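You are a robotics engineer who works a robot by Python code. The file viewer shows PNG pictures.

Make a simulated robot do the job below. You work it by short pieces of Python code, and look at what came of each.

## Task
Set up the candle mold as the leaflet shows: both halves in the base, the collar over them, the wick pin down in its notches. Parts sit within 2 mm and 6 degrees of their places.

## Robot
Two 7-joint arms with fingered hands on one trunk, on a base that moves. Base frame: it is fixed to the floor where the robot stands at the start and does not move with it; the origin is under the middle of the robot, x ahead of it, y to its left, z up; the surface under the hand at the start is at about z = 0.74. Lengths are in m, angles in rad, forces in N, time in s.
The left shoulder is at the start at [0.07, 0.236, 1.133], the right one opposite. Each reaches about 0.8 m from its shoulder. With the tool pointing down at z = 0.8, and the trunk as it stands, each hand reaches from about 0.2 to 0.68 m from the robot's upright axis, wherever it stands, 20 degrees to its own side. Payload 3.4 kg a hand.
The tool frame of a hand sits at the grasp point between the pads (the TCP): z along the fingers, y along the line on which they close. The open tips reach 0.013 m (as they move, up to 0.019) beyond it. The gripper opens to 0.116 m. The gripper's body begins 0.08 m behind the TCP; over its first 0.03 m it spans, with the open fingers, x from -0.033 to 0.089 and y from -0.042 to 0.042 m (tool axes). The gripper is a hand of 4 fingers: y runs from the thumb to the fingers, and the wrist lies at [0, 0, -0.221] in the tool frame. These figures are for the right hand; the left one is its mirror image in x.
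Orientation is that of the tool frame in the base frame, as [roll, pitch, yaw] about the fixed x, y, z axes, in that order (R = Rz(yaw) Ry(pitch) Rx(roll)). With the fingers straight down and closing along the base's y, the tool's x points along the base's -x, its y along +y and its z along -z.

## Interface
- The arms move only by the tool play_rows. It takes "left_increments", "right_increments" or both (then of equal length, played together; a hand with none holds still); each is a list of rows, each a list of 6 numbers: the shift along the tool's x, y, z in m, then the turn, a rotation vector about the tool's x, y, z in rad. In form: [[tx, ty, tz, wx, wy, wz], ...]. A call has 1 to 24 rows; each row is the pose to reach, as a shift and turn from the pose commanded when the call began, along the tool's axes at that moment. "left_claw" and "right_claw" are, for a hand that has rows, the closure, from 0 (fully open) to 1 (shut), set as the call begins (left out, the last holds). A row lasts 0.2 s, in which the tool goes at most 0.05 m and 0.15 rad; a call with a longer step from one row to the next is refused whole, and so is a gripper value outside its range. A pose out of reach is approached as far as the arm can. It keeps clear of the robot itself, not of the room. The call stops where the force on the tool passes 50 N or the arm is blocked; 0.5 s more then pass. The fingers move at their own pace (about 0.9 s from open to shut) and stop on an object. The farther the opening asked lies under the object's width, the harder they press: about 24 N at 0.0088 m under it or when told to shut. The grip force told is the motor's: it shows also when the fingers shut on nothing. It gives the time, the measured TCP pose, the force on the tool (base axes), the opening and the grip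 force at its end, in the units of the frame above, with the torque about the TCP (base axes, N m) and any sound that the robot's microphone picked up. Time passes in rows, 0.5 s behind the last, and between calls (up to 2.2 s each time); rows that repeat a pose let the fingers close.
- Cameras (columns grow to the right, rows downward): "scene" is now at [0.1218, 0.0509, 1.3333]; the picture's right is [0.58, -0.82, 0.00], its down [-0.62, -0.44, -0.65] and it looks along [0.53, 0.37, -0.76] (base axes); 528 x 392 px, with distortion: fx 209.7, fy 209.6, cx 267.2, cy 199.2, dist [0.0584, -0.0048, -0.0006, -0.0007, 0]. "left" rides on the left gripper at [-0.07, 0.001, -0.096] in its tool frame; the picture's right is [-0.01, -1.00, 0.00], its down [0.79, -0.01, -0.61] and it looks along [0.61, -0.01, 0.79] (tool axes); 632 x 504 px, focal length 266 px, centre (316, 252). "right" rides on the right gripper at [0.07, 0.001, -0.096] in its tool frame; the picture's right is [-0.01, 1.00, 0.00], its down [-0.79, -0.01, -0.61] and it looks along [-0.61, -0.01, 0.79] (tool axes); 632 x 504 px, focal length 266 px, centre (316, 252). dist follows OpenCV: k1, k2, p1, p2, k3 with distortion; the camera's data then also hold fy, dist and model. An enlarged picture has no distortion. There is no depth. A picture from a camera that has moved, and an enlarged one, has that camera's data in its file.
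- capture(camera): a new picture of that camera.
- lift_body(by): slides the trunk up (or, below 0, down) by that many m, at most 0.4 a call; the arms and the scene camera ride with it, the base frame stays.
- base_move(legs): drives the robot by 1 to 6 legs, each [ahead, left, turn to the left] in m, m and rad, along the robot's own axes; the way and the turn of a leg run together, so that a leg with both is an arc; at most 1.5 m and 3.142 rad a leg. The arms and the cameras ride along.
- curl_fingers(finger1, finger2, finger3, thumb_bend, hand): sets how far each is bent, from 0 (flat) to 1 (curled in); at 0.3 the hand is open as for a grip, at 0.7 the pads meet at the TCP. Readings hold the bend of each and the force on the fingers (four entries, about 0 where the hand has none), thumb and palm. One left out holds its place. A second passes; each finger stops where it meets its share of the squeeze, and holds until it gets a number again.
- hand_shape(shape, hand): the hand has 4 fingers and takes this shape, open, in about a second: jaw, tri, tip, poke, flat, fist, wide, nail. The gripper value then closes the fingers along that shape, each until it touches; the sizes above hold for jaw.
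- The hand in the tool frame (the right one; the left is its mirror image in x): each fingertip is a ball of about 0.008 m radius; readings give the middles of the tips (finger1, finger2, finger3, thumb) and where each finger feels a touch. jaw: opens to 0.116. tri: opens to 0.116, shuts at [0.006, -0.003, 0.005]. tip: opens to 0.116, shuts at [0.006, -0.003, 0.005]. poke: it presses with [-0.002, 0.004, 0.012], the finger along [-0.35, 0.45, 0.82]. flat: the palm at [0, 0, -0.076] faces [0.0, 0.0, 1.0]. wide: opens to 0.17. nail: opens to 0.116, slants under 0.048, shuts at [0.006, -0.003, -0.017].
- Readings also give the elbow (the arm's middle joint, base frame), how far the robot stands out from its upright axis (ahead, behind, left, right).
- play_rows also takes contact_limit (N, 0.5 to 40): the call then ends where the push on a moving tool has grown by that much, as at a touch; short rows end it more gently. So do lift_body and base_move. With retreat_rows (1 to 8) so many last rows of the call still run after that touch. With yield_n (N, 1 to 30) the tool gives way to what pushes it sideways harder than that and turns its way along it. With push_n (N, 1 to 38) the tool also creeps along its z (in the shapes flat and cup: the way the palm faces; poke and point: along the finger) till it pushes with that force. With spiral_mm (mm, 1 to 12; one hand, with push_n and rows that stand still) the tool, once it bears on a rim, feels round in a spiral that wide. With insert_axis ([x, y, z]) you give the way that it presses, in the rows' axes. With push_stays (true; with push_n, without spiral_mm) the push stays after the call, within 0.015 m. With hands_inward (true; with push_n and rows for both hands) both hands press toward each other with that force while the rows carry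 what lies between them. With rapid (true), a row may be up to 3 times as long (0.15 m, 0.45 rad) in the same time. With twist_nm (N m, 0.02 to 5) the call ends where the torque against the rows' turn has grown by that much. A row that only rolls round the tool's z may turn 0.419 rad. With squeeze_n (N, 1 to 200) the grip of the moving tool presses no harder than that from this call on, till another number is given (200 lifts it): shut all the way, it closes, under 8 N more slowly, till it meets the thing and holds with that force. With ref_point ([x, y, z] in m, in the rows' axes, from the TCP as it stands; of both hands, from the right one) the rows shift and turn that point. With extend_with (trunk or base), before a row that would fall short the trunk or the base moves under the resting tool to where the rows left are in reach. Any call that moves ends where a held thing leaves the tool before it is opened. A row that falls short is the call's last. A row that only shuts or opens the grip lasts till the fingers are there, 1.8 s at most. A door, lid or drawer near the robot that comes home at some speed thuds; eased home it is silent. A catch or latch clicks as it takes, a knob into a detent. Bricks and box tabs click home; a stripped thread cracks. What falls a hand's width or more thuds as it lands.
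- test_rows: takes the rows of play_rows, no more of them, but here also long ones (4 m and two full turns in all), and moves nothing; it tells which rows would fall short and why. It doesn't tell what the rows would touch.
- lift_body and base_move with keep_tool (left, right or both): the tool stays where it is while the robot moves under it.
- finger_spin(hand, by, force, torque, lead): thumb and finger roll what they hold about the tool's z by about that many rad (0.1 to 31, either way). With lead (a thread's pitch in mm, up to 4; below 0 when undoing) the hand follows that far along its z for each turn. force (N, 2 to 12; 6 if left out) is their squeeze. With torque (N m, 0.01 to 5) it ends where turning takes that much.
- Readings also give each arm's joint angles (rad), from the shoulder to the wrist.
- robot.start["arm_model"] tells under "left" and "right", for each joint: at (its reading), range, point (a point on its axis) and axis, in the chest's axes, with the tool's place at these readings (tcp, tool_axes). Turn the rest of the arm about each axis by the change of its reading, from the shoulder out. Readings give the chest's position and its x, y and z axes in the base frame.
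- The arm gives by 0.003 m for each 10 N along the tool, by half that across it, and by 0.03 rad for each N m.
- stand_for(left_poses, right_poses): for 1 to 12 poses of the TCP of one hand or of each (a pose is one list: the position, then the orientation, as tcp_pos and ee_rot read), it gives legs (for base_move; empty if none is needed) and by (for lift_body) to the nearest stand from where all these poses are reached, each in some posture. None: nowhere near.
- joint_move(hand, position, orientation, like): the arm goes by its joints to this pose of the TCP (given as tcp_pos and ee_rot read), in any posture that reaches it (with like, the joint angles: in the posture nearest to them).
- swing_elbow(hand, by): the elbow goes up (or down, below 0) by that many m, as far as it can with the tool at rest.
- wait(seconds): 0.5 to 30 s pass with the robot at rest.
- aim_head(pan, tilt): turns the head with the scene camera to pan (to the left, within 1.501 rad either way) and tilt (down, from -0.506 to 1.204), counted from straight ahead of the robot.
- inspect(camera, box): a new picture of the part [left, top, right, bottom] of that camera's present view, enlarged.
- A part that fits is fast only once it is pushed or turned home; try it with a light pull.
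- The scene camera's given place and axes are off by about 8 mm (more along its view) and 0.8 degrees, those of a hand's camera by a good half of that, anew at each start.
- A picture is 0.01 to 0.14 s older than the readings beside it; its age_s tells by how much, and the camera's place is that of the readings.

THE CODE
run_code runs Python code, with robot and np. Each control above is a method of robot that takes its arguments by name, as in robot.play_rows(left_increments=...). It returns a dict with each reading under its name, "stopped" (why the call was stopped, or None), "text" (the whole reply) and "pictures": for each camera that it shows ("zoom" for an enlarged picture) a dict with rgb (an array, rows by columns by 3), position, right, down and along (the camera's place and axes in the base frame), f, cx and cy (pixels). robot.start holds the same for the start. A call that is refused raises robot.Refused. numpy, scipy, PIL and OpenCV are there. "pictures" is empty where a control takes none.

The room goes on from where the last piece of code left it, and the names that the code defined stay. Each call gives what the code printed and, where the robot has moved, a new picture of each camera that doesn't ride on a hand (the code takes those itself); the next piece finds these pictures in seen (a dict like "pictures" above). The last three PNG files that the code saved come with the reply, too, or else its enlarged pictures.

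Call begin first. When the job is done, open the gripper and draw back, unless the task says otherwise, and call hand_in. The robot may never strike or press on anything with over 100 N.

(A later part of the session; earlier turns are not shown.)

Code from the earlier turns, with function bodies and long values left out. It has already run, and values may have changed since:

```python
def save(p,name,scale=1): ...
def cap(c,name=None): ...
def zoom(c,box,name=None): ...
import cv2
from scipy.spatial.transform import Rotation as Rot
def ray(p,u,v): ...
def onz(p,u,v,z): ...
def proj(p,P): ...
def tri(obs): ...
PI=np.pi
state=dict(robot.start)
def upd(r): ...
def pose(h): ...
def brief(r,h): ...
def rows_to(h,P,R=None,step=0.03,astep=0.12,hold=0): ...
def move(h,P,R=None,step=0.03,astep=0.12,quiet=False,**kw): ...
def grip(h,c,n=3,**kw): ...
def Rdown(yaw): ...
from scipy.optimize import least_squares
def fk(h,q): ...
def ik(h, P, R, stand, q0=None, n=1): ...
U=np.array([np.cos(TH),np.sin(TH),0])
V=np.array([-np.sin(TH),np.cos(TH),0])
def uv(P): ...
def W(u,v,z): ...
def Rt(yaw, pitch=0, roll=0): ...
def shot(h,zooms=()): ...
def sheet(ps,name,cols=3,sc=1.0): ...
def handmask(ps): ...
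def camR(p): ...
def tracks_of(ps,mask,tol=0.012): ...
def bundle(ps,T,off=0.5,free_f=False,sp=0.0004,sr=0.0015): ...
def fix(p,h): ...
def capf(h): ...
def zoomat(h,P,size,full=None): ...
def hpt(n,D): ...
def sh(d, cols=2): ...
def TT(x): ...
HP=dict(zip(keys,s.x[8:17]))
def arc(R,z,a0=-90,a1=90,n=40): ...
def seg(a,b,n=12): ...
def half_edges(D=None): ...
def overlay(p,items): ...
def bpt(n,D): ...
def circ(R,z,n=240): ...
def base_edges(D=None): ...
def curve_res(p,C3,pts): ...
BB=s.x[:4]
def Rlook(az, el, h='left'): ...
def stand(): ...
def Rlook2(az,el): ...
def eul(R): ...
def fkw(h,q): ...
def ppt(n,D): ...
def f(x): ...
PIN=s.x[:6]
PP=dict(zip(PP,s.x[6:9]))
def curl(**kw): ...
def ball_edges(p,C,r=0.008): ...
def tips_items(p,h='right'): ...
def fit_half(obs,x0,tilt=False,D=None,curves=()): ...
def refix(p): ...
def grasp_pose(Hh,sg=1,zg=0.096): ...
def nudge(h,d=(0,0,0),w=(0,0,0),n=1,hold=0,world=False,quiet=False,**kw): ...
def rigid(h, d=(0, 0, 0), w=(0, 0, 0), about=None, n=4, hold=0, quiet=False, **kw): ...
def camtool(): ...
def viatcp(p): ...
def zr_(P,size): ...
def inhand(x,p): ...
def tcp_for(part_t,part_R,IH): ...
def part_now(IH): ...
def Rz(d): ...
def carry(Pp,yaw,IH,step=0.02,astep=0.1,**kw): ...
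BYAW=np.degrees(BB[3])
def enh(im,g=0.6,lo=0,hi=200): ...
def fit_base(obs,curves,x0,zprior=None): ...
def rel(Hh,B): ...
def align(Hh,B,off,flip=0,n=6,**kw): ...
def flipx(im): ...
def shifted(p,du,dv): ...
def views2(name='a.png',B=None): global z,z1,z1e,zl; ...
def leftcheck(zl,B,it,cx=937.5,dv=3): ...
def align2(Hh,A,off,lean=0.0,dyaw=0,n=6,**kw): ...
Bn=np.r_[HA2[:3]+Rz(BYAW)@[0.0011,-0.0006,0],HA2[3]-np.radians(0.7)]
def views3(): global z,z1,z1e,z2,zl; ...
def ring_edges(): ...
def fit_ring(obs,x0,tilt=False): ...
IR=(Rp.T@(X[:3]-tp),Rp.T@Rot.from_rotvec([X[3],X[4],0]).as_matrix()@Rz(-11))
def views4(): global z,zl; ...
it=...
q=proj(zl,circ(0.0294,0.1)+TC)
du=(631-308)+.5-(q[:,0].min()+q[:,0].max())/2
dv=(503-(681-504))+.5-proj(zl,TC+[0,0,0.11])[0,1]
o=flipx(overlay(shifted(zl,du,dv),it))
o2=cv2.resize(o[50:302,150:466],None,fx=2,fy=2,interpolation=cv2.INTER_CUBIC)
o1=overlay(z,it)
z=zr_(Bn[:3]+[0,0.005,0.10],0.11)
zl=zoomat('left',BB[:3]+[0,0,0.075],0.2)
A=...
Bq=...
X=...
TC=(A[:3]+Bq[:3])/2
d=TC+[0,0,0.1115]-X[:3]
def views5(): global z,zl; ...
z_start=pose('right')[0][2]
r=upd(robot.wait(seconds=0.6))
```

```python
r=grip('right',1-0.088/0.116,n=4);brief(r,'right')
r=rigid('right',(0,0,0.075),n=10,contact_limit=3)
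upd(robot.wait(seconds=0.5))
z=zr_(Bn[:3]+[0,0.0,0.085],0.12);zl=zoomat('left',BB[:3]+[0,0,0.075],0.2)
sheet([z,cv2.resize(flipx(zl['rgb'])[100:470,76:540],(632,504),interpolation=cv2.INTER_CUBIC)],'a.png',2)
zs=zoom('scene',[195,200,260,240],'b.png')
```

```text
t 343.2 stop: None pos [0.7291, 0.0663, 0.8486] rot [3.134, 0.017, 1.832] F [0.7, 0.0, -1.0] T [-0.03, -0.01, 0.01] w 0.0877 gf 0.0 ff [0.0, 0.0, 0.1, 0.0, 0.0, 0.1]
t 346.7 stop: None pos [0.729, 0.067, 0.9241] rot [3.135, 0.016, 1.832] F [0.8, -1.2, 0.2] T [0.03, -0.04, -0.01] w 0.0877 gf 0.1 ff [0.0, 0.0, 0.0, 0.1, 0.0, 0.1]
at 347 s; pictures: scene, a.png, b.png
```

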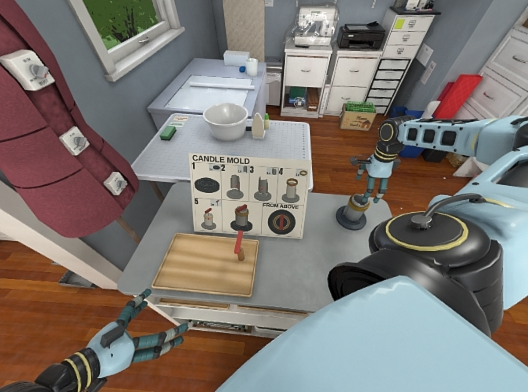

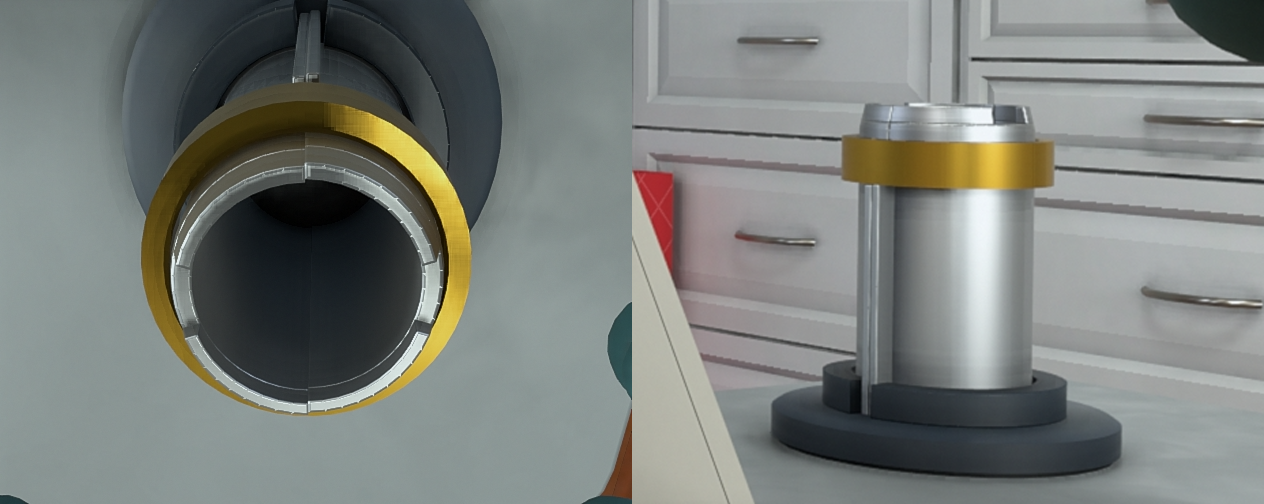

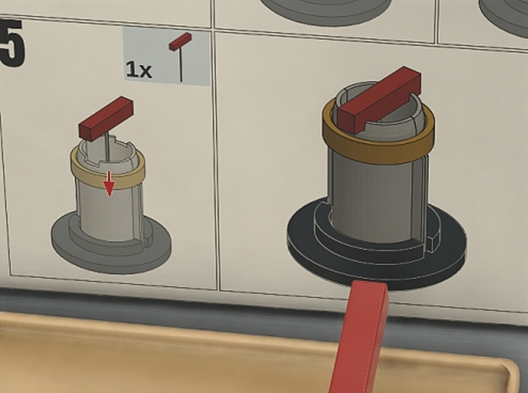

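```python
r=move('right',W(0.62,-0.11,1.0),Rt(-50))
r=grip('right',1-0.034/0.116,n=4)
r=move('right',W(0.57,0.10,1.02),Rt(-10))
PY=np.degrees(PIN[3])
r=move('right',PIN[:3]+[0,0,0.11],Rt(PY))
r=move('right',PIN[:3]+[0,0,0.032],Rt(PY),step=0.012);print(r['right_joint angles'],r['right_fingertips'])
upd(robot.wait(seconds=0.5))
def pin_edges(D=None,Lp=0.11):
    D=D or PP;E=[]
    for zz in 'tb': E.append(np.array([ppt(a+zz,D) for a in('--','-+','++','+-','--')]))
    for a in('--','-+','++','+-'): E.append(np.array([ppt(a+'t',D),ppt(a+'b',D)]))
    E.append(np.array([[0,0,-D['h']],[0,0,-D['h']-Lp]]));return E
z=zr_(PIN[:3]-0.008*U-[0,0,0.015],0.11);zl=zoomat('left',PIN[:3]-[0,0,0.05],0.18)
sheet([z,overlay(z,[(pin_edges(),TT(PIN),(0,255,0)),tips_items(z)]),zl['rgb'][::-1,::-1]],'a.png',2)
```

```text
t 348.8 stop: None pos [0.6271, 0.0431, 0.9981] rot [-3.142, -0.003, 2.265] F [-0.4, 0.0, 1.2] T [-0.01, -0.02, 0.01] w 0.0877 gf 0.0 ff [0.0, 0.0, 0.0, 0.1, 0.0, 0.0]
t 353.5 stop: None pos [0.5271, 0.2355, 1.0189] rot [-3.14, 0.003, 2.97] F [-0.2, -0.8, 0.2] T [-0.01, 0.01, -0.03] w 0.0337 gf 0.1 ff [0.0, 0.1, 0.0, 0.1, 0.0, 0.1]
t 355.7 stop: None pos [0.4121, 0.4137, 0.9798] rot [-3.141, 0.002, -2.887] F [-0.3, -0.5, 0.1] T [0.04, -0.01, -0.01] w 0.0337 gf 0.0 ff [0.0, 0.0, 0.1, 0.0, 0.0, 0.0]
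t 357.6 stop: None pos [0.4087, 0.4144, 0.9035] rot [-3.141, 0.001, -2.887] F [-0.7, -0.3, 0.6] T [-0.01, 0.04, -0.01] w 0.0337 gf 0.1 ff [0.0, 0.0, 0.0, 0.0, 0.0, 0.0]
[0.939, 0.958, -1.225, 1.998, 1.173, -1.548, 0.208] [[0.0193, 0.0252, 0.0048], [-0.0195, 0.025, 0.0045], [-0.0192, -0.0244, 0.0048], [0.0185, -0.0253, 0.0048]]
at 358 s; pictures: scene, a.png
```

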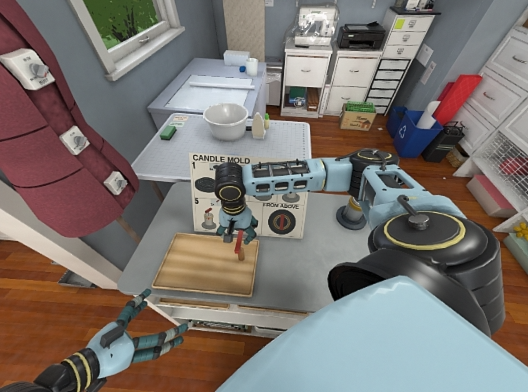

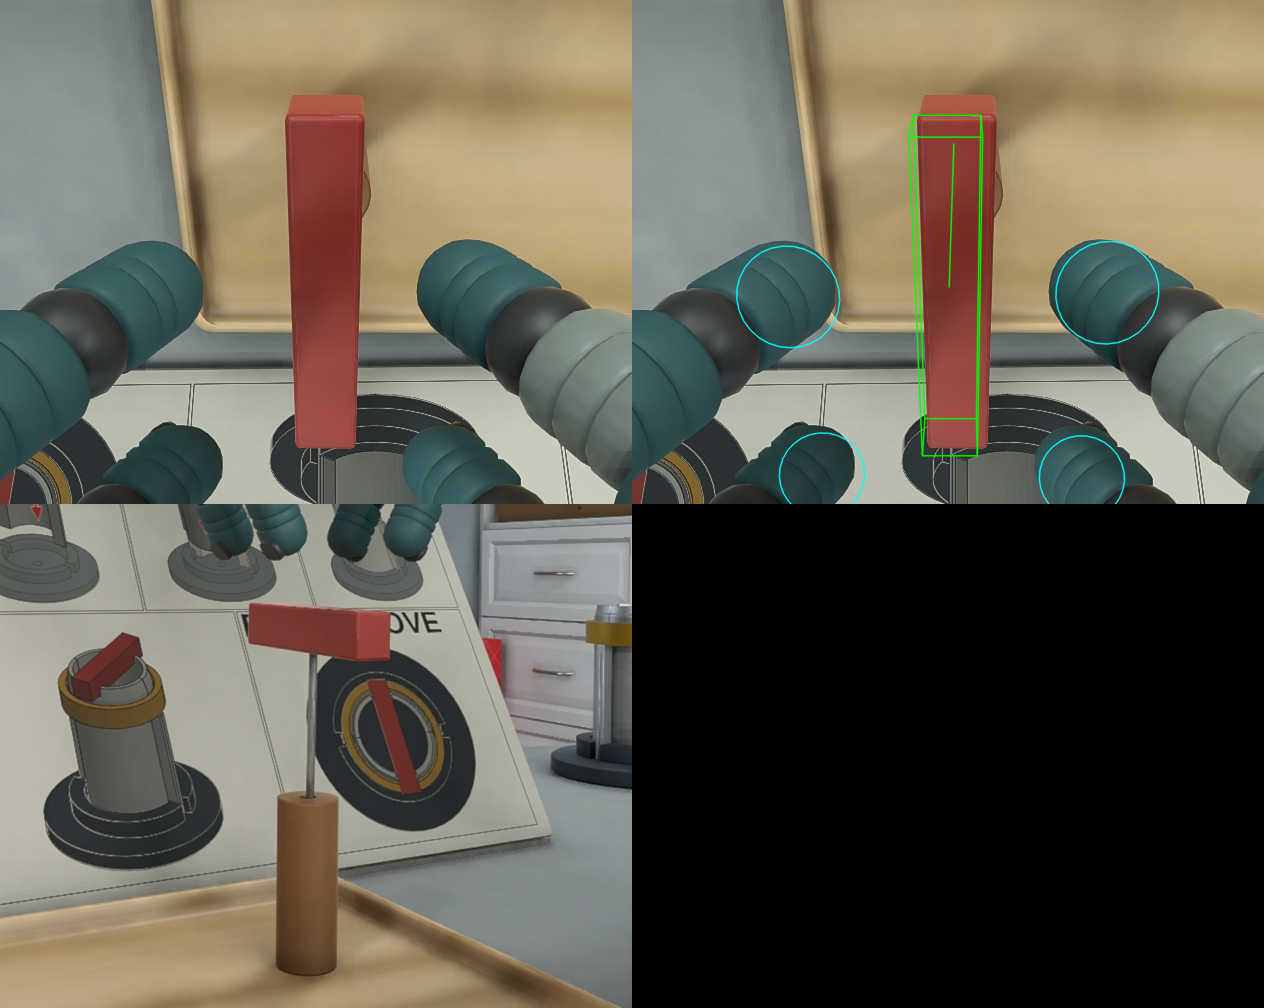

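```python
def fit_pin(obs,x0,tilt=True,extra=None):
    def f(x):
        t,R=TT(x if tilt else np.r_[x,x0[4:6]]);r=[]
        for p,n,a,b in obs: r+=list(proj(p,R@ppt(n,PP)+t)[0]-[a+.5,b+.5])
        if extra: r+=list(extra(t,R))
        return np.array(r)
    s=least_squares(f,x0 if tilt else x0[:4],loss='soft_l1',x_scale=0.001)
    print('pin',s.x[:3],np.degrees(s.x[3:]),'res',np.median(abs(s.fun)).round(2),abs(s.fun).max().round(2));return s.x if tilt else np.r_[s.x,x0[4:6]]
ob=[(z,*a) for a in [('--t',285,115),('-+t',365,115),('+-t',295,448),('++t',356,448),('--b',290,95),('-+b',362,95)]]
fit_pin(ob,PIN);X=fit_pin(ob,PIN,False)
tp,Rp=pose('right');print(Rp.T@(X[:3]-tp))
# tips appear 0.6 mm to the left of where the camera model puts them
Pg=X[:3]+Rp@[0,0.0006,0]+[0,0,0.0025]
r=move('right',Pg,Rt(np.degrees(X[3])),step=0.005,contact_limit=3)
upd(robot.wait(seconds=0.5))
z=zr_(X[:3]-0.008*U-[0,0,0.005],0.10);zl=zoomat('left',PIN[:3]-[0,0,0.01],0.10)
sheet([z,zl['rgb'][::-1,::-1]],'a.png',2)
```

```text
pin [0.406  0.4153 0.8722] [14.419   0.0077 -0.6255] res 0.82 2.49
pin [0.406  0.4153 0.8721] [14.3869] res 0.76 2.45
[0.0024 0.0013 0.0313]
t 360.1 stop: None pos [0.4076, 0.4157, 0.8743] rot [-3.141, 0.001, -2.887] F [0.4, -0.2, -1.3] T [-0.01, 0.02, 0.01] w 0.0337 gf 0.2 ff [0.0, 0.0, 0.1, 0.1, 0.1, 0.0]
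at 361 s; pictures: scene, a.png
```

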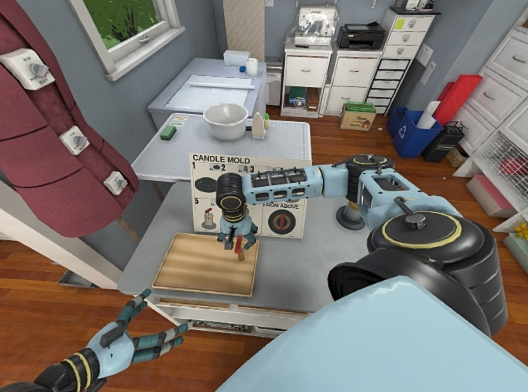

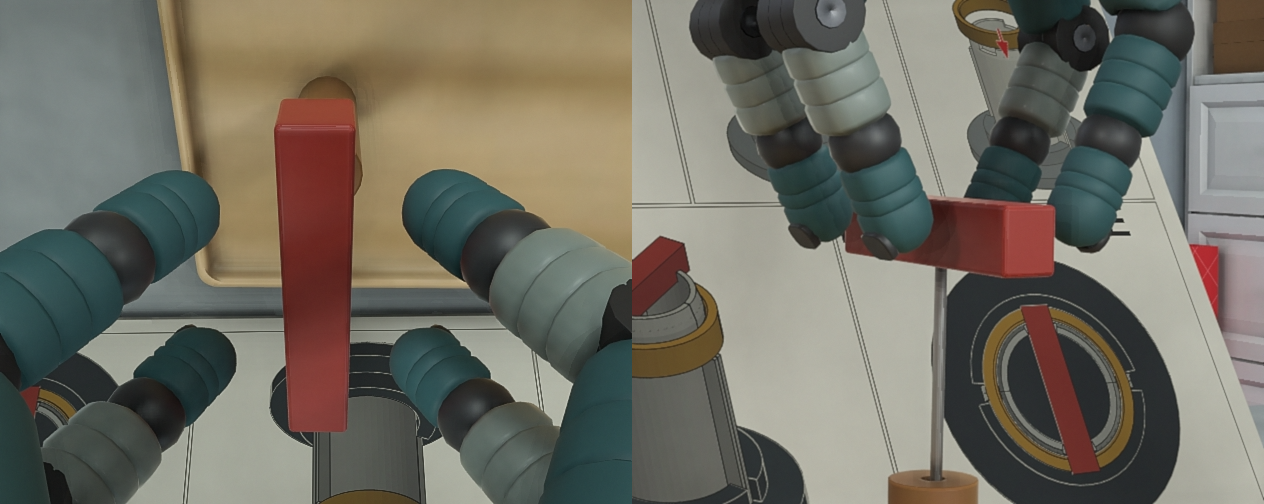

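```python
nudge('right',(0,0.001,0.0003),n=2)
r=grip('right',1-0.018/0.116,n=3,squeeze_n=12)
z0=zr_(X[:3]-0.008*U-[0,0,0.005],0.10)
r=grip('right',1.0,n=4,squeeze_n=12);brief(r,'right');print(r['right_fingertips'],r.get('right_mean force'))
z=zr_(X[:3]-0.008*U-[0,0,0.005],0.10);zl=zoomat('left',PIN[:3]-[0,0,0.05],0.18)
sheet([z0,z,zl['rgb'][::-1,::-1]],'a.png',2)
```

```text
t 361.2 stop: None pos [0.4075, 0.4172, 0.8731] rot [-3.141, 0.001, -2.887] F [-0.5, 0.4, -1.0] T [0.04, 0.03, 0.02] w 0.0337 gf 0.0 ff [0.0, 0.0, 0.0, 0.0, 0.0, 0.0]
t 363.9 stop: None pos [0.4075, 0.4173, 0.873] rot [-3.141, 0.001, -2.887] F [0.8, 0.2, 0.5] T [-0.01, -0.01, -0.01] w 0.008 gf 11.9 ff [12.4, 10.9, 10.7, 0.1, 12.4, 0.0]
[[0.019, 0.0129, 0.0051], [-0.0193, 0.0134, 0.0053], [-0.0184, -0.0118, 0.0047], [0.0187, -0.0116, 0.0055]] [0.13, 0.14, 0.12]
at 364 s; pictures: scene, a.png
```

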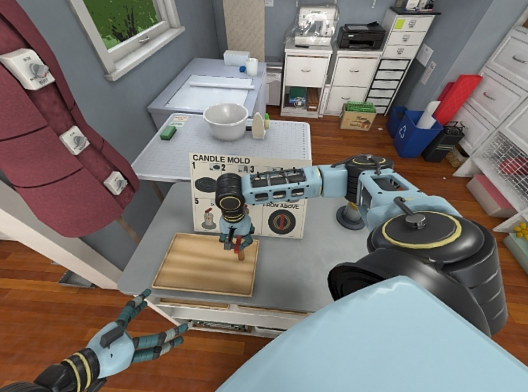

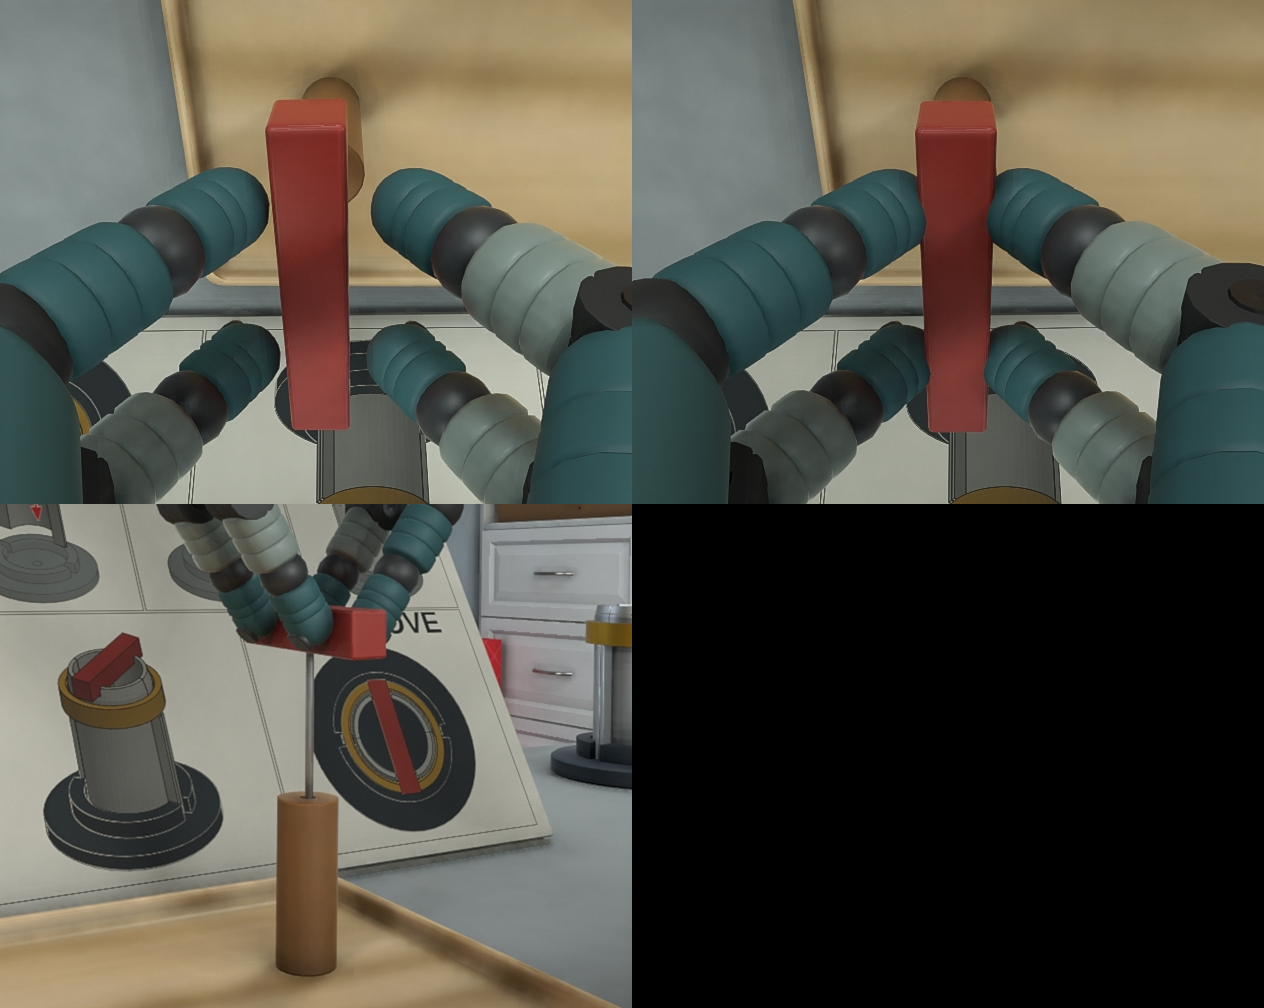

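```python
ims=[]
for dz,n in((0.02,10),(0.03,12),(0.035,12)):
    r=rigid('right',(0,0,dz),n=n,contact_limit=3);r2=upd(robot.wait(seconds=0.5));print(r2['right_mean force'])
    ims.append(flipx(zoomat('left',PIN[:3]-[0,0,0.02],0.24)['rgb']))
    if r['stopped'] or np.linalg.norm(r2['right_mean force'])>1.2: break
z=zr_(pose('right')[0]-0.008*U-[0,0,0.02],0.11)
sheet(ims+[z],'a.png',2)
```

```text
t 366.3 stop: None pos [0.4079, 0.4158, 0.8915] rot [-3.141, 0.001, -2.887] F [0.4, -0.4, -0.1] T [-0.03, 0.03, 0.0] w 0.008 gf 11.9 ff [12.7, 10.9, 10.7, 0.1, 12.8, 0.0]
[-0.62, 0.45, -0.42]
t 370.0 stop: None pos [0.4084, 0.4167, 0.9229] rot [-3.141, 0.001, -2.887] F [0.1, -0.6, -0.9] T [-0.01, -0.01, 0.0] w 0.008 gf 12.1 ff [12.3, 11.6, 11.3, 0.1, 12.5, 0.1]
[-0.1, -0.56, -0.52]
t 373.4 stop: None pos [0.4064, 0.4178, 0.959] rot [-3.141, 0.001, -2.887] F [-0.6, -0.3, 0.0] T [0.03, 0.0, 0.02] w 0.0079 gf 12.7 ff [12.1, 11.7, 12.1, 0.0, 11.5, 0.0]
[0.11, 0.23, -0.31]
at 374 s; pictures: scene, a.png
```

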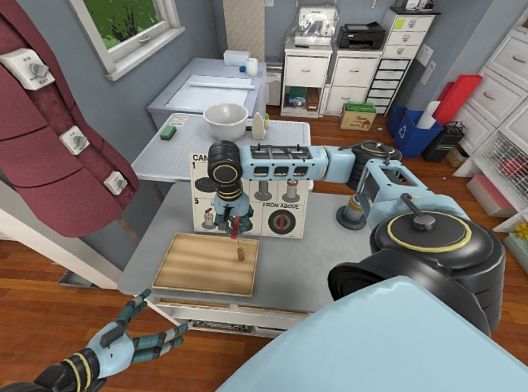

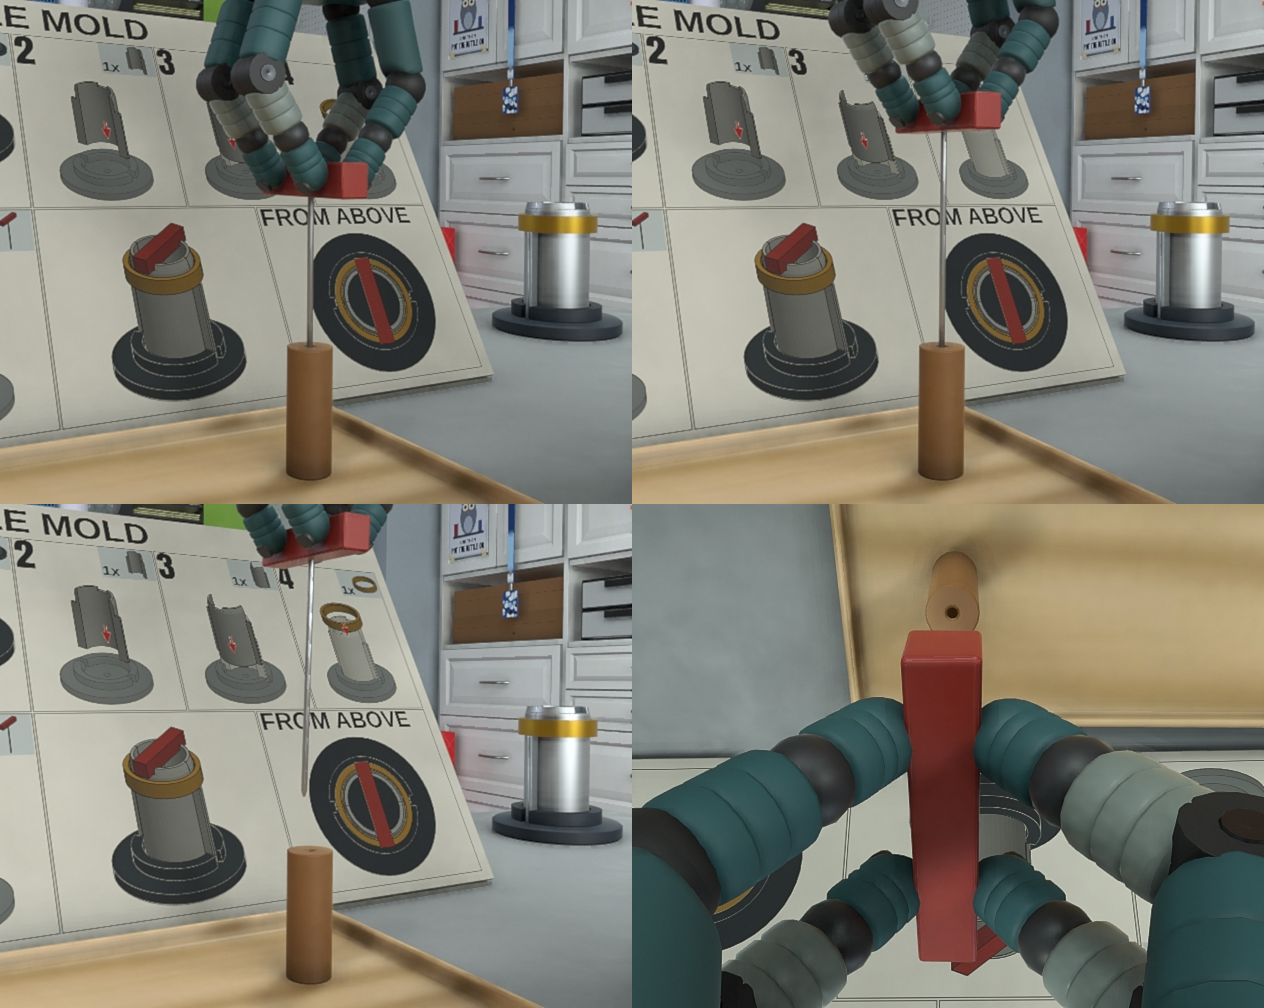

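```python
X=fit_pin([(z,a,b-632,c_-504) for a,b,c_ in [('--t',901,657),('-+t',983,657),('+-t',919,962),('++t',978,962),('--b',906,631),('-+b',980,631)]],np.r_[pose('right')[0],PIN[3:]])
IP=inhand(X,z);print(IP)
Pc=pose('right')[0]+[0,0,0.005]
PV=[]
for yw in(14,-76,104,14):
    r=move('right',Pc,Rt(yw),astep=0.08,quiet=True)
    if r['stopped']: break
    upd(robot.wait(seconds=0.5))
    p=zoomat('left',Pc-[0,0,0.068],0.15);p['rt']=pose('right');PV.append(p)
sheet(PV,'a.png',2)
```

```text
pin [0.4065 0.4176 0.958 ] [14.7651 -0.2992 -0.928 ] res 1.35 2.4
(array([-0.0001, -0.0003,  0.001 ]), array([[-0.9999,  0.0031,  0.0134],
       [ 0.0032,  1.    ,  0.0085],
       [-0.0133,  0.0086, -0.9999]]))
at 394 s; pictures: scene, a.png
```

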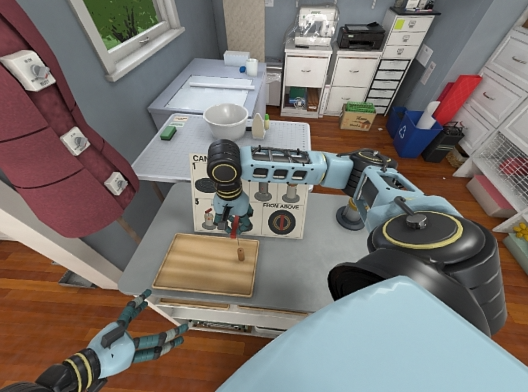

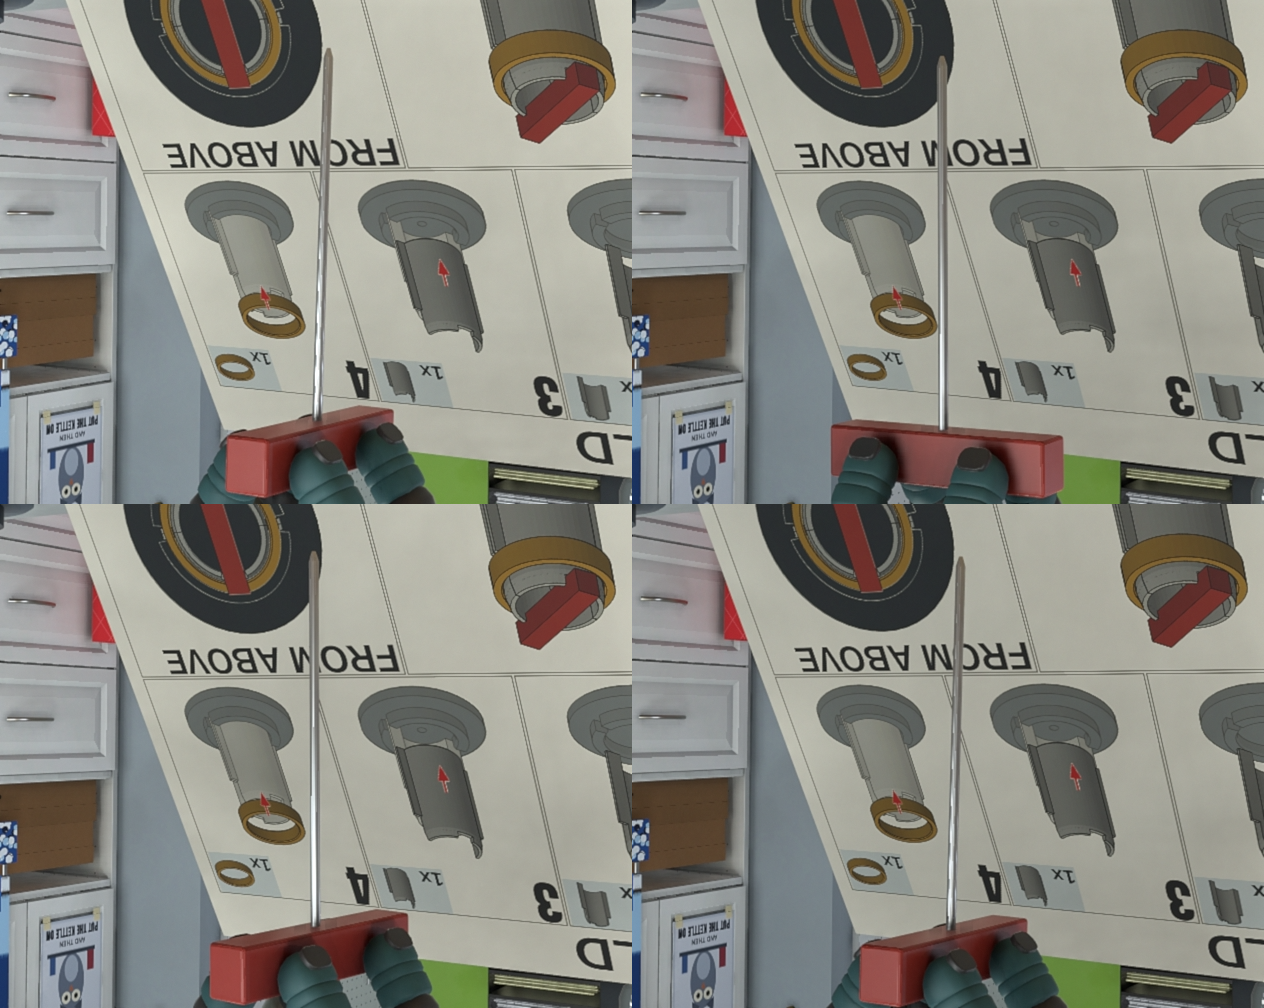

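```python
pts=[((329,48),(317,418)),((310,57),(311,430)),((314,48),(315,422)),((329,53),(319,424))]
for p in PV: print(np.degrees(np.arctan2(-p['rt'][1][1,0],-p['rt'][1][0,0])),p['rt'][0])
def f(x):
    r=[];d=np.array([x[0],x[1],1.]);d/=np.linalg.norm(d)
    for i,(p,(a,b)) in enumerate(zip(PV,pts)):
        t,R=p['rt'];top=t+R@np.array([0,0,0.016]);tip=top+R@d*x[2]
        q=proj(p,np.array([tip,top]));v=q[0]-q[1];c_,s_=np.cos(x[3]),np.sin(x[3]);v=np.array([[c_,-s_],[s_,c_]])@v
        r+=list(v-(np.array(a)-b))
    return np.r_[r,x[3]/0.01]
s=least_squares(f,[0,0,0.11,0]);print(s.x,s.fun.round(1));PD=s.x.copy()
print(state['right_joint angles'],state['right_finger forces'])
```

```text
13.956830971087426 [0.4076 0.4168 0.9626]
-76.23734330180791 [0.4073 0.4177 0.9639]
-155.30551902986153 [0.4089 0.4197 0.9627]
14.186014089139753 [0.4067 0.4172 0.9649]
[-0.016   0.0148  0.1117  0.0013] [-1.3 -1.4 -0.6  1.   0.4  1.8  1.6 -1.4  0.1]
[0.909, 0.922, -1.014, 2.056, 1.227, -1.745, 0.223] [12.5, 11.9, 11.8, 0.0, 12.4, 0.0]
at 394 s; pictures: none, as the robot has not moved
```

```python
zc=-np.array([PD[0],PD[1],1.]);zc/=np.linalg.norm(zc);xc=IP[1][:,0]-zc*(IP[1][:,0]@zc);xc/=np.linalg.norm(xc)
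IP=(IP[0],np.c_[xc,np.cross(zc,xc),zc]);LP=0.1117
TC=np.array([0.7285,0.0648,0.7513]);TY=14.7
carry(W(0.56,0.22,1.0),TY,IP)
carry(W(0.60,0.02,1.0),TY,IP)
carry(W(0.66,-0.11,1.005),TY,IP)
carry(TC+[0,0,0.11+0.012+LP+PP['h']],TY,IP,step=0.012)
upd(robot.wait(seconds=0.5));print(state['right_joint angles'])
def views6(size=0.13,zc_=0.09):
    global z,zl
    z=zr_(TC+[0,0,zc_],size);zl=zoomat('left',TC+[0,0,0.13],0.28)
    it=[(pin_edges(Lp=LP),part_now(IP),(0,255,255)),(half_edges(),TT(np.r_[TC,np.radians(TY)]),(0,255,0)),(half_edges(),TT(np.r_[TC,np.radians(TY)+PI]),(0,255,0))]
    sheet([z,overlay(z,it),flipx(zl['rgb'])],'a.png',2)
views6()
```

```text
t 396.0 stop: None pos [0.4889, 0.3495, 1.0012] rot [-3.135, -0.016, -2.885] F [0.6, -0.4, -0.1] T [0.0, 0.01, 0.03] w 0.0082 gf 11.9 ff [12.3, 12.0, 11.7, 0.1, 12.5, 0.0]
t 398.8 stop: None pos [0.5781, 0.1662, 1.0009] rot [-3.124, -0.013, -2.894] F [-0.6, -0.8, -0.2] T [-0.02, 0.0, 0.0] w 0.0081 gf 12.4 ff [12.0, 11.9, 12.0, 0.0, 12.1, 0.0]
t 401.0 stop: None pos [0.6698, 0.052, 1.0044] rot [-3.124, -0.017, -2.885] F [-0.2, -0.7, -0.3] T [0.03, 0.0, -0.02] w 0.0069 gf 11.7 ff [11.4, 11.8, 11.9, 0.0, 11.4, 0.1]
t 402.7 stop: None pos [0.7264, 0.0642, 1.002] rot [-3.122, -0.017, -2.885] F [-0.3, 0.0, 0.1] T [0.03, 0.01, -0.01] w 0.0074 gf 11.8 ff [12.5, 11.6, 11.4, 0.0, 12.7, 0.0]
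[0.817, 1.951, -1.182, 1.48, 1.857, -1.302, -1.237]
at 403 s; pictures: scene, a.png
```

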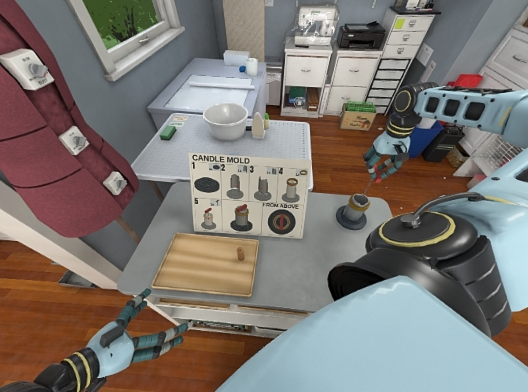

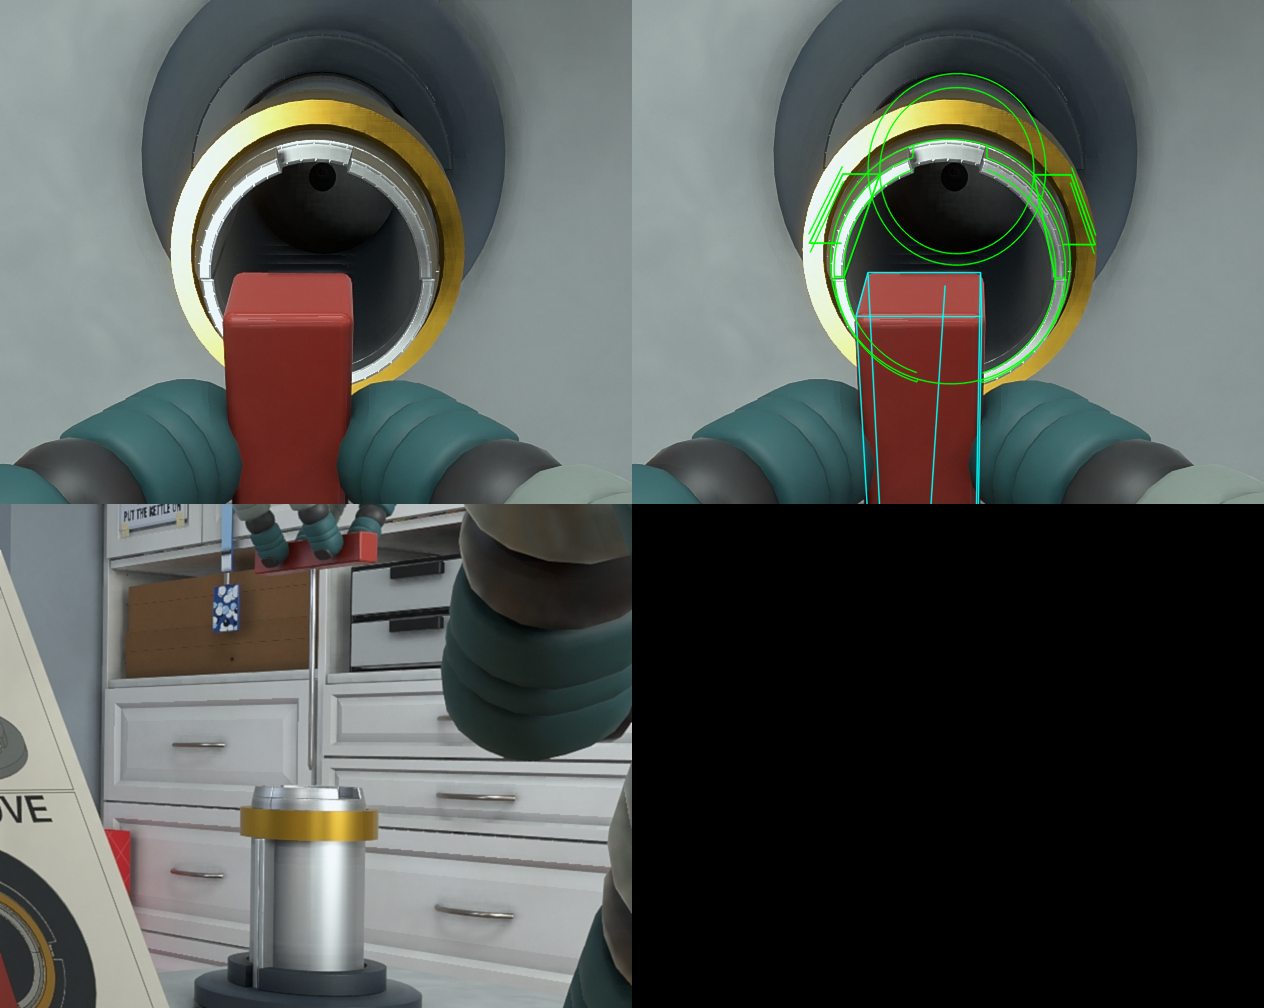

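```python
ob=[(z,*a) for a in [('no+',277,162),('ni+',281,172),('no-',352,160),('ni-',349,171),('eo-',433,279),('ei-',421,279),('eo+',202,279),('ei+',213,279)]]
Bq=fit_half(ob,np.r_[TC,np.radians(TY)+PI]);print('hole',onz(z,322.5,177.5,Bq[2]),'tip',part_now(IP)[0]+part_now(IP)[1]@[0,0,-LP-PP['h']])
t,R=part_now(IP);hole=onz(z,322.5,177.5,Bq[2]);tgt=(hole+Bq[:3])/2+[0,0,0.104+PP['h']+0.026]
rigid('right',tgt-t,n=20,contact_limit=3)
upd(robot.wait(seconds=0.5))
z=zr_(TC+[0,0,0.115],0.115);zl=zoomat('left',TC+[0,0,0.075],0.2)
sheet([z,cv2.resize(flipx(zl['rgb'])[50:302,150:466],None,fx=2,fy=2,interpolation=cv2.INTER_CUBIC)],'a.png',2)
```

```text
fit [0.7295 0.0648 0.7497] [195.2877] res med/max 0.6 3.05
hole [0.7299 0.0644 0.7497] tip [0.7267 0.0635 0.8741]
t 408.3 stop: None pos [0.7301, 0.0659, 0.8967] rot [-3.122, -0.017, -2.885] F [-1.0, 0.1, 0.1] T [-0.02, -0.02, 0.02] w 0.0074 gf 12.0 ff [12.5, 11.5, 11.4, 0.0, 12.7, 0.0]
at 409 s; pictures: scene, a.png
```

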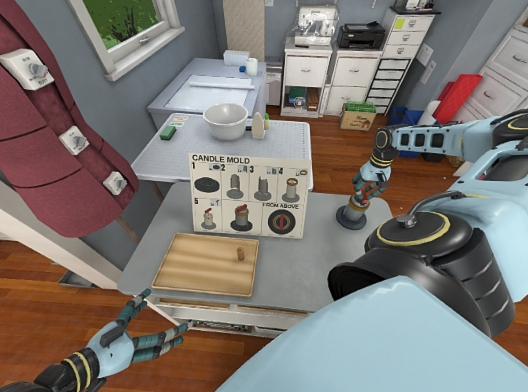

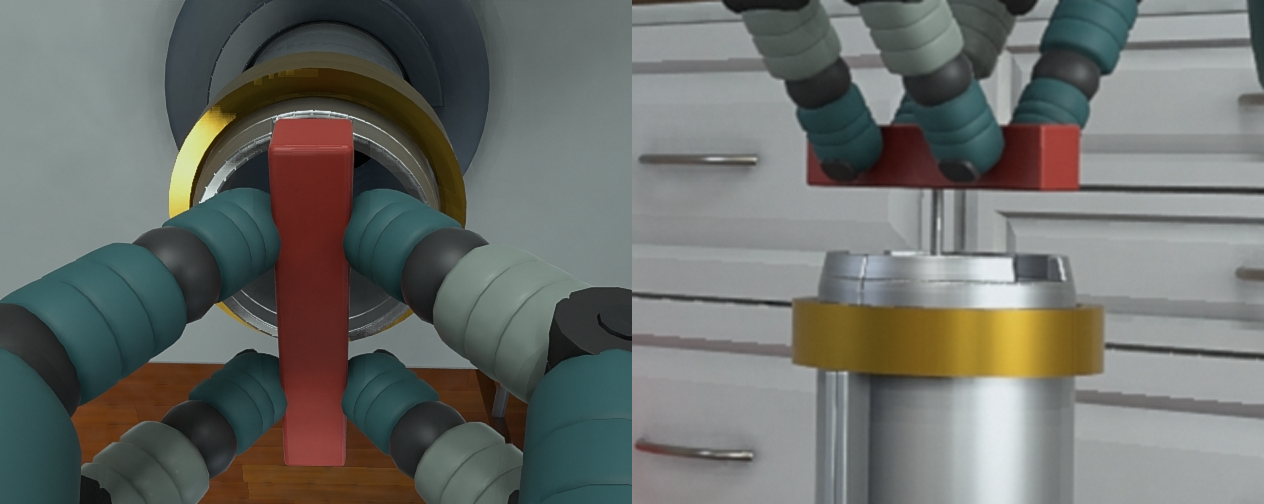

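```python
X=fit_pin([(z,*a) for a in [('--t',268,148),('-+t',355,148),('+-t',285,466),('++t',346,466),('--b',275,119),('-+b',352,120)]],np.r_[part_now(IP)[0],np.radians(TY),0,0],False)
print('model',part_now(IP)[0])
Xr=fit_ring([(z,*a) for a in [('Ro',169,200),('Ro',467,205),('Ro',318,79),('Ro',232,107),('Ro',405,107),('Rob',318,52),('Rob',255,66),('Rob',382,66),('Ro',402,315),('Ro',232,315)]],TC+[0,0,0.081])
print('bar - collar (u,v,z)',Rz(TY).T@(X[:3]-Xr)*1000)
it=[(pin_edges(Lp=0.02),TT(X),(0,255,255)),(ring_edges(),(Xr,np.eye(3)),(255,0,255)),([circ(HP['Ro'],HP['Hn']-0.0813,60),circ(HP['Rt'],HP['H']-0.0813,60),circ(HP['Ri'],HP['H']-0.0813,60)],(Xr,np.eye(3)),(0,255,0))]
zz=zr_(TC+[0,0,0.10]-0.02*U,0.075)
sheet([overlay(z,it),overlay(zz,it),zz],'a.png',2)
```

```text
pin [0.7305 0.0657 0.8958] [14.7776] res 1.09 3.59
model [0.7303 0.0657 0.8958]
ring [0.73   0.0643 0.8331] [] res 2.33 11.88
bar - collar (u,v,z) [ 0.928   1.199  62.7788]
at 409 s; pictures: a.png
```

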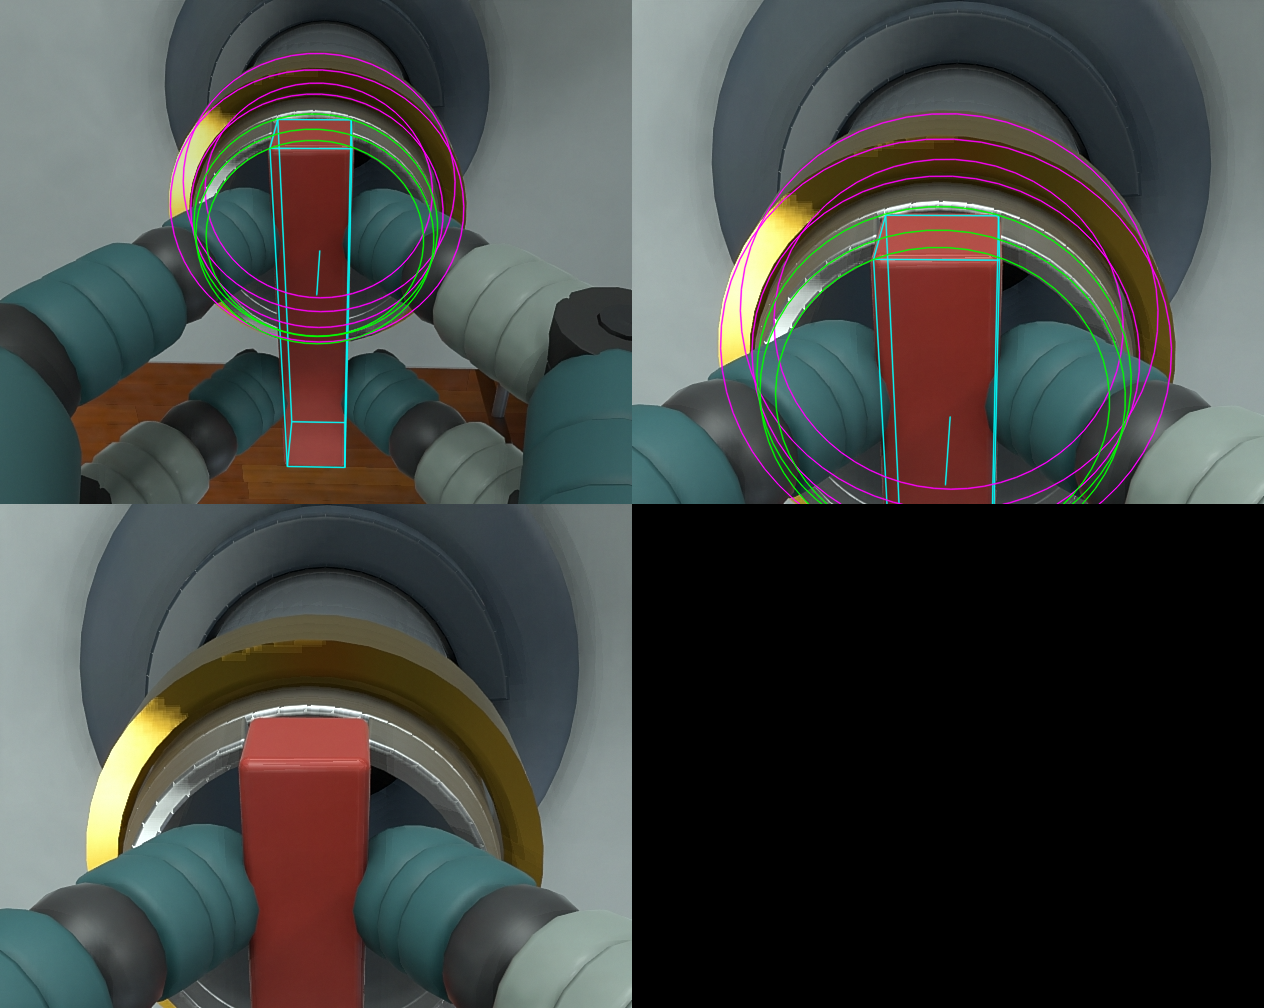

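```python
rigid('right',-0.002*U-0.0012*V+[0,0,-0.003],n=4,contact_limit=3)
rigid('right',[0,0,-0.009],n=9,contact_limit=2.5)
upd(robot.wait(seconds=0.5))
def views7():
    global z,zl
    z=zr_(TC+[0,0,0.11],0.10);zl=zoomat('left',TC+[0,0,0.075],0.2)
    sheet([z,cv2.resize(flipx(zl['rgb'])[70:238,203:413],None,fx=3,fy=3,interpolation=cv2.INTER_CUBIC)],'a.png',2)
views7()
```

```text
t 410.1 stop: None pos [0.7288, 0.0638, 0.892] rot [-3.123, -0.017, -2.885] F [0.0, -0.2, 0.1] T [0.03, 0.01, 0.0] w 0.0074 gf 11.9 ff [12.4, 11.5, 11.3, 0.2, 12.7, 0.0]
t 412.3 stop: None pos [0.7287, 0.064, 0.8843] rot [-3.122, -0.017, -2.887] F [0.2, -0.5, 0.8] T [-0.03, 0.0, 0.03] w 0.0074 gf 12.1 ff [12.9, 11.1, 11.1, 0.0, 12.9, 0.1]
at 413 s; pictures: scene, a.png
```

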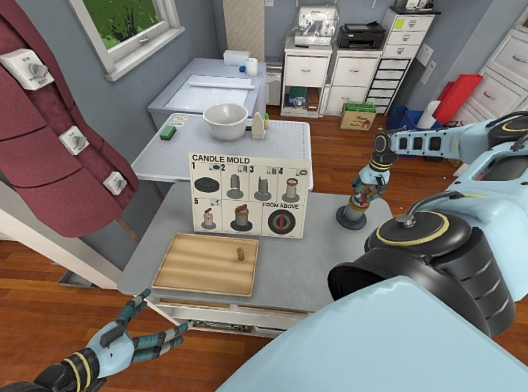

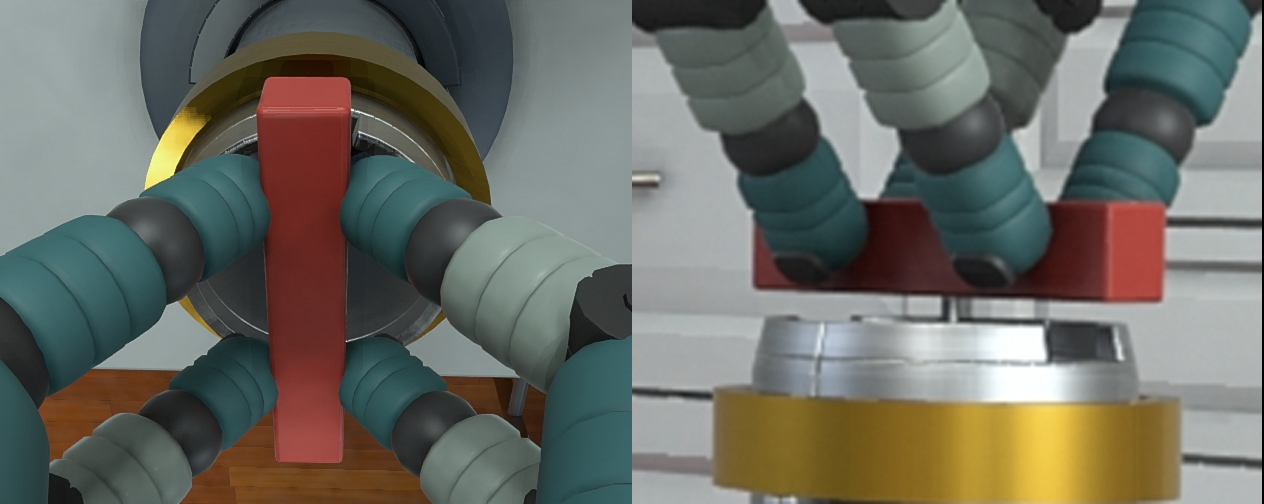

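```python
z_start=pose('right')[0][2]
rigid('right',0.0004*U+0.0005*V+[0,0,-0.001],n=2)
r=rigid('right',[0,0,-0.0065],n=10,contact_limit=2.0)
r=upd(robot.wait(seconds=0.6));print(z_start-pose('right')[0][2],r['right_mean force'],r.get('right_touch'))
views7()
```

```text
t 413.5 stop: None pos [0.729, 0.0641, 0.8834] rot [-3.123, -0.02, -2.885] F [0.6, 0.0, -0.6] T [0.01, -0.02, 0.01] w 0.0074 gf 11.8 ff [12.9, 11.0, 11.2, 0.0, 12.9, 0.0]
t 416.2 stop: stopped in row 10 (right hand): the force on the tool changed by as much as was asked; the commanded pose now lies on the row's line, as far along as the tool got pos [0.7277, 0.0648, 0.8782] rot [-3.125, -0.016, -2.882] F [0.1, 0.2, 0.2] T [0.02, 0.02, 0.04] w 0.0075 gf 11.7 ff [13.0, 12.2, 11.0, 0.0, 13.0, 0.0]
0.005900000000000016 [-0.25, 0.7, 0.39] [[0.0187, 0.0069, 0.0052], [-0.019, 0.008, 0.0047], [-0.0186, -0.0065, 0.0032], [0.0193, -0.0065, 0.005]]
at 417 s; pictures: scene, a.png
```

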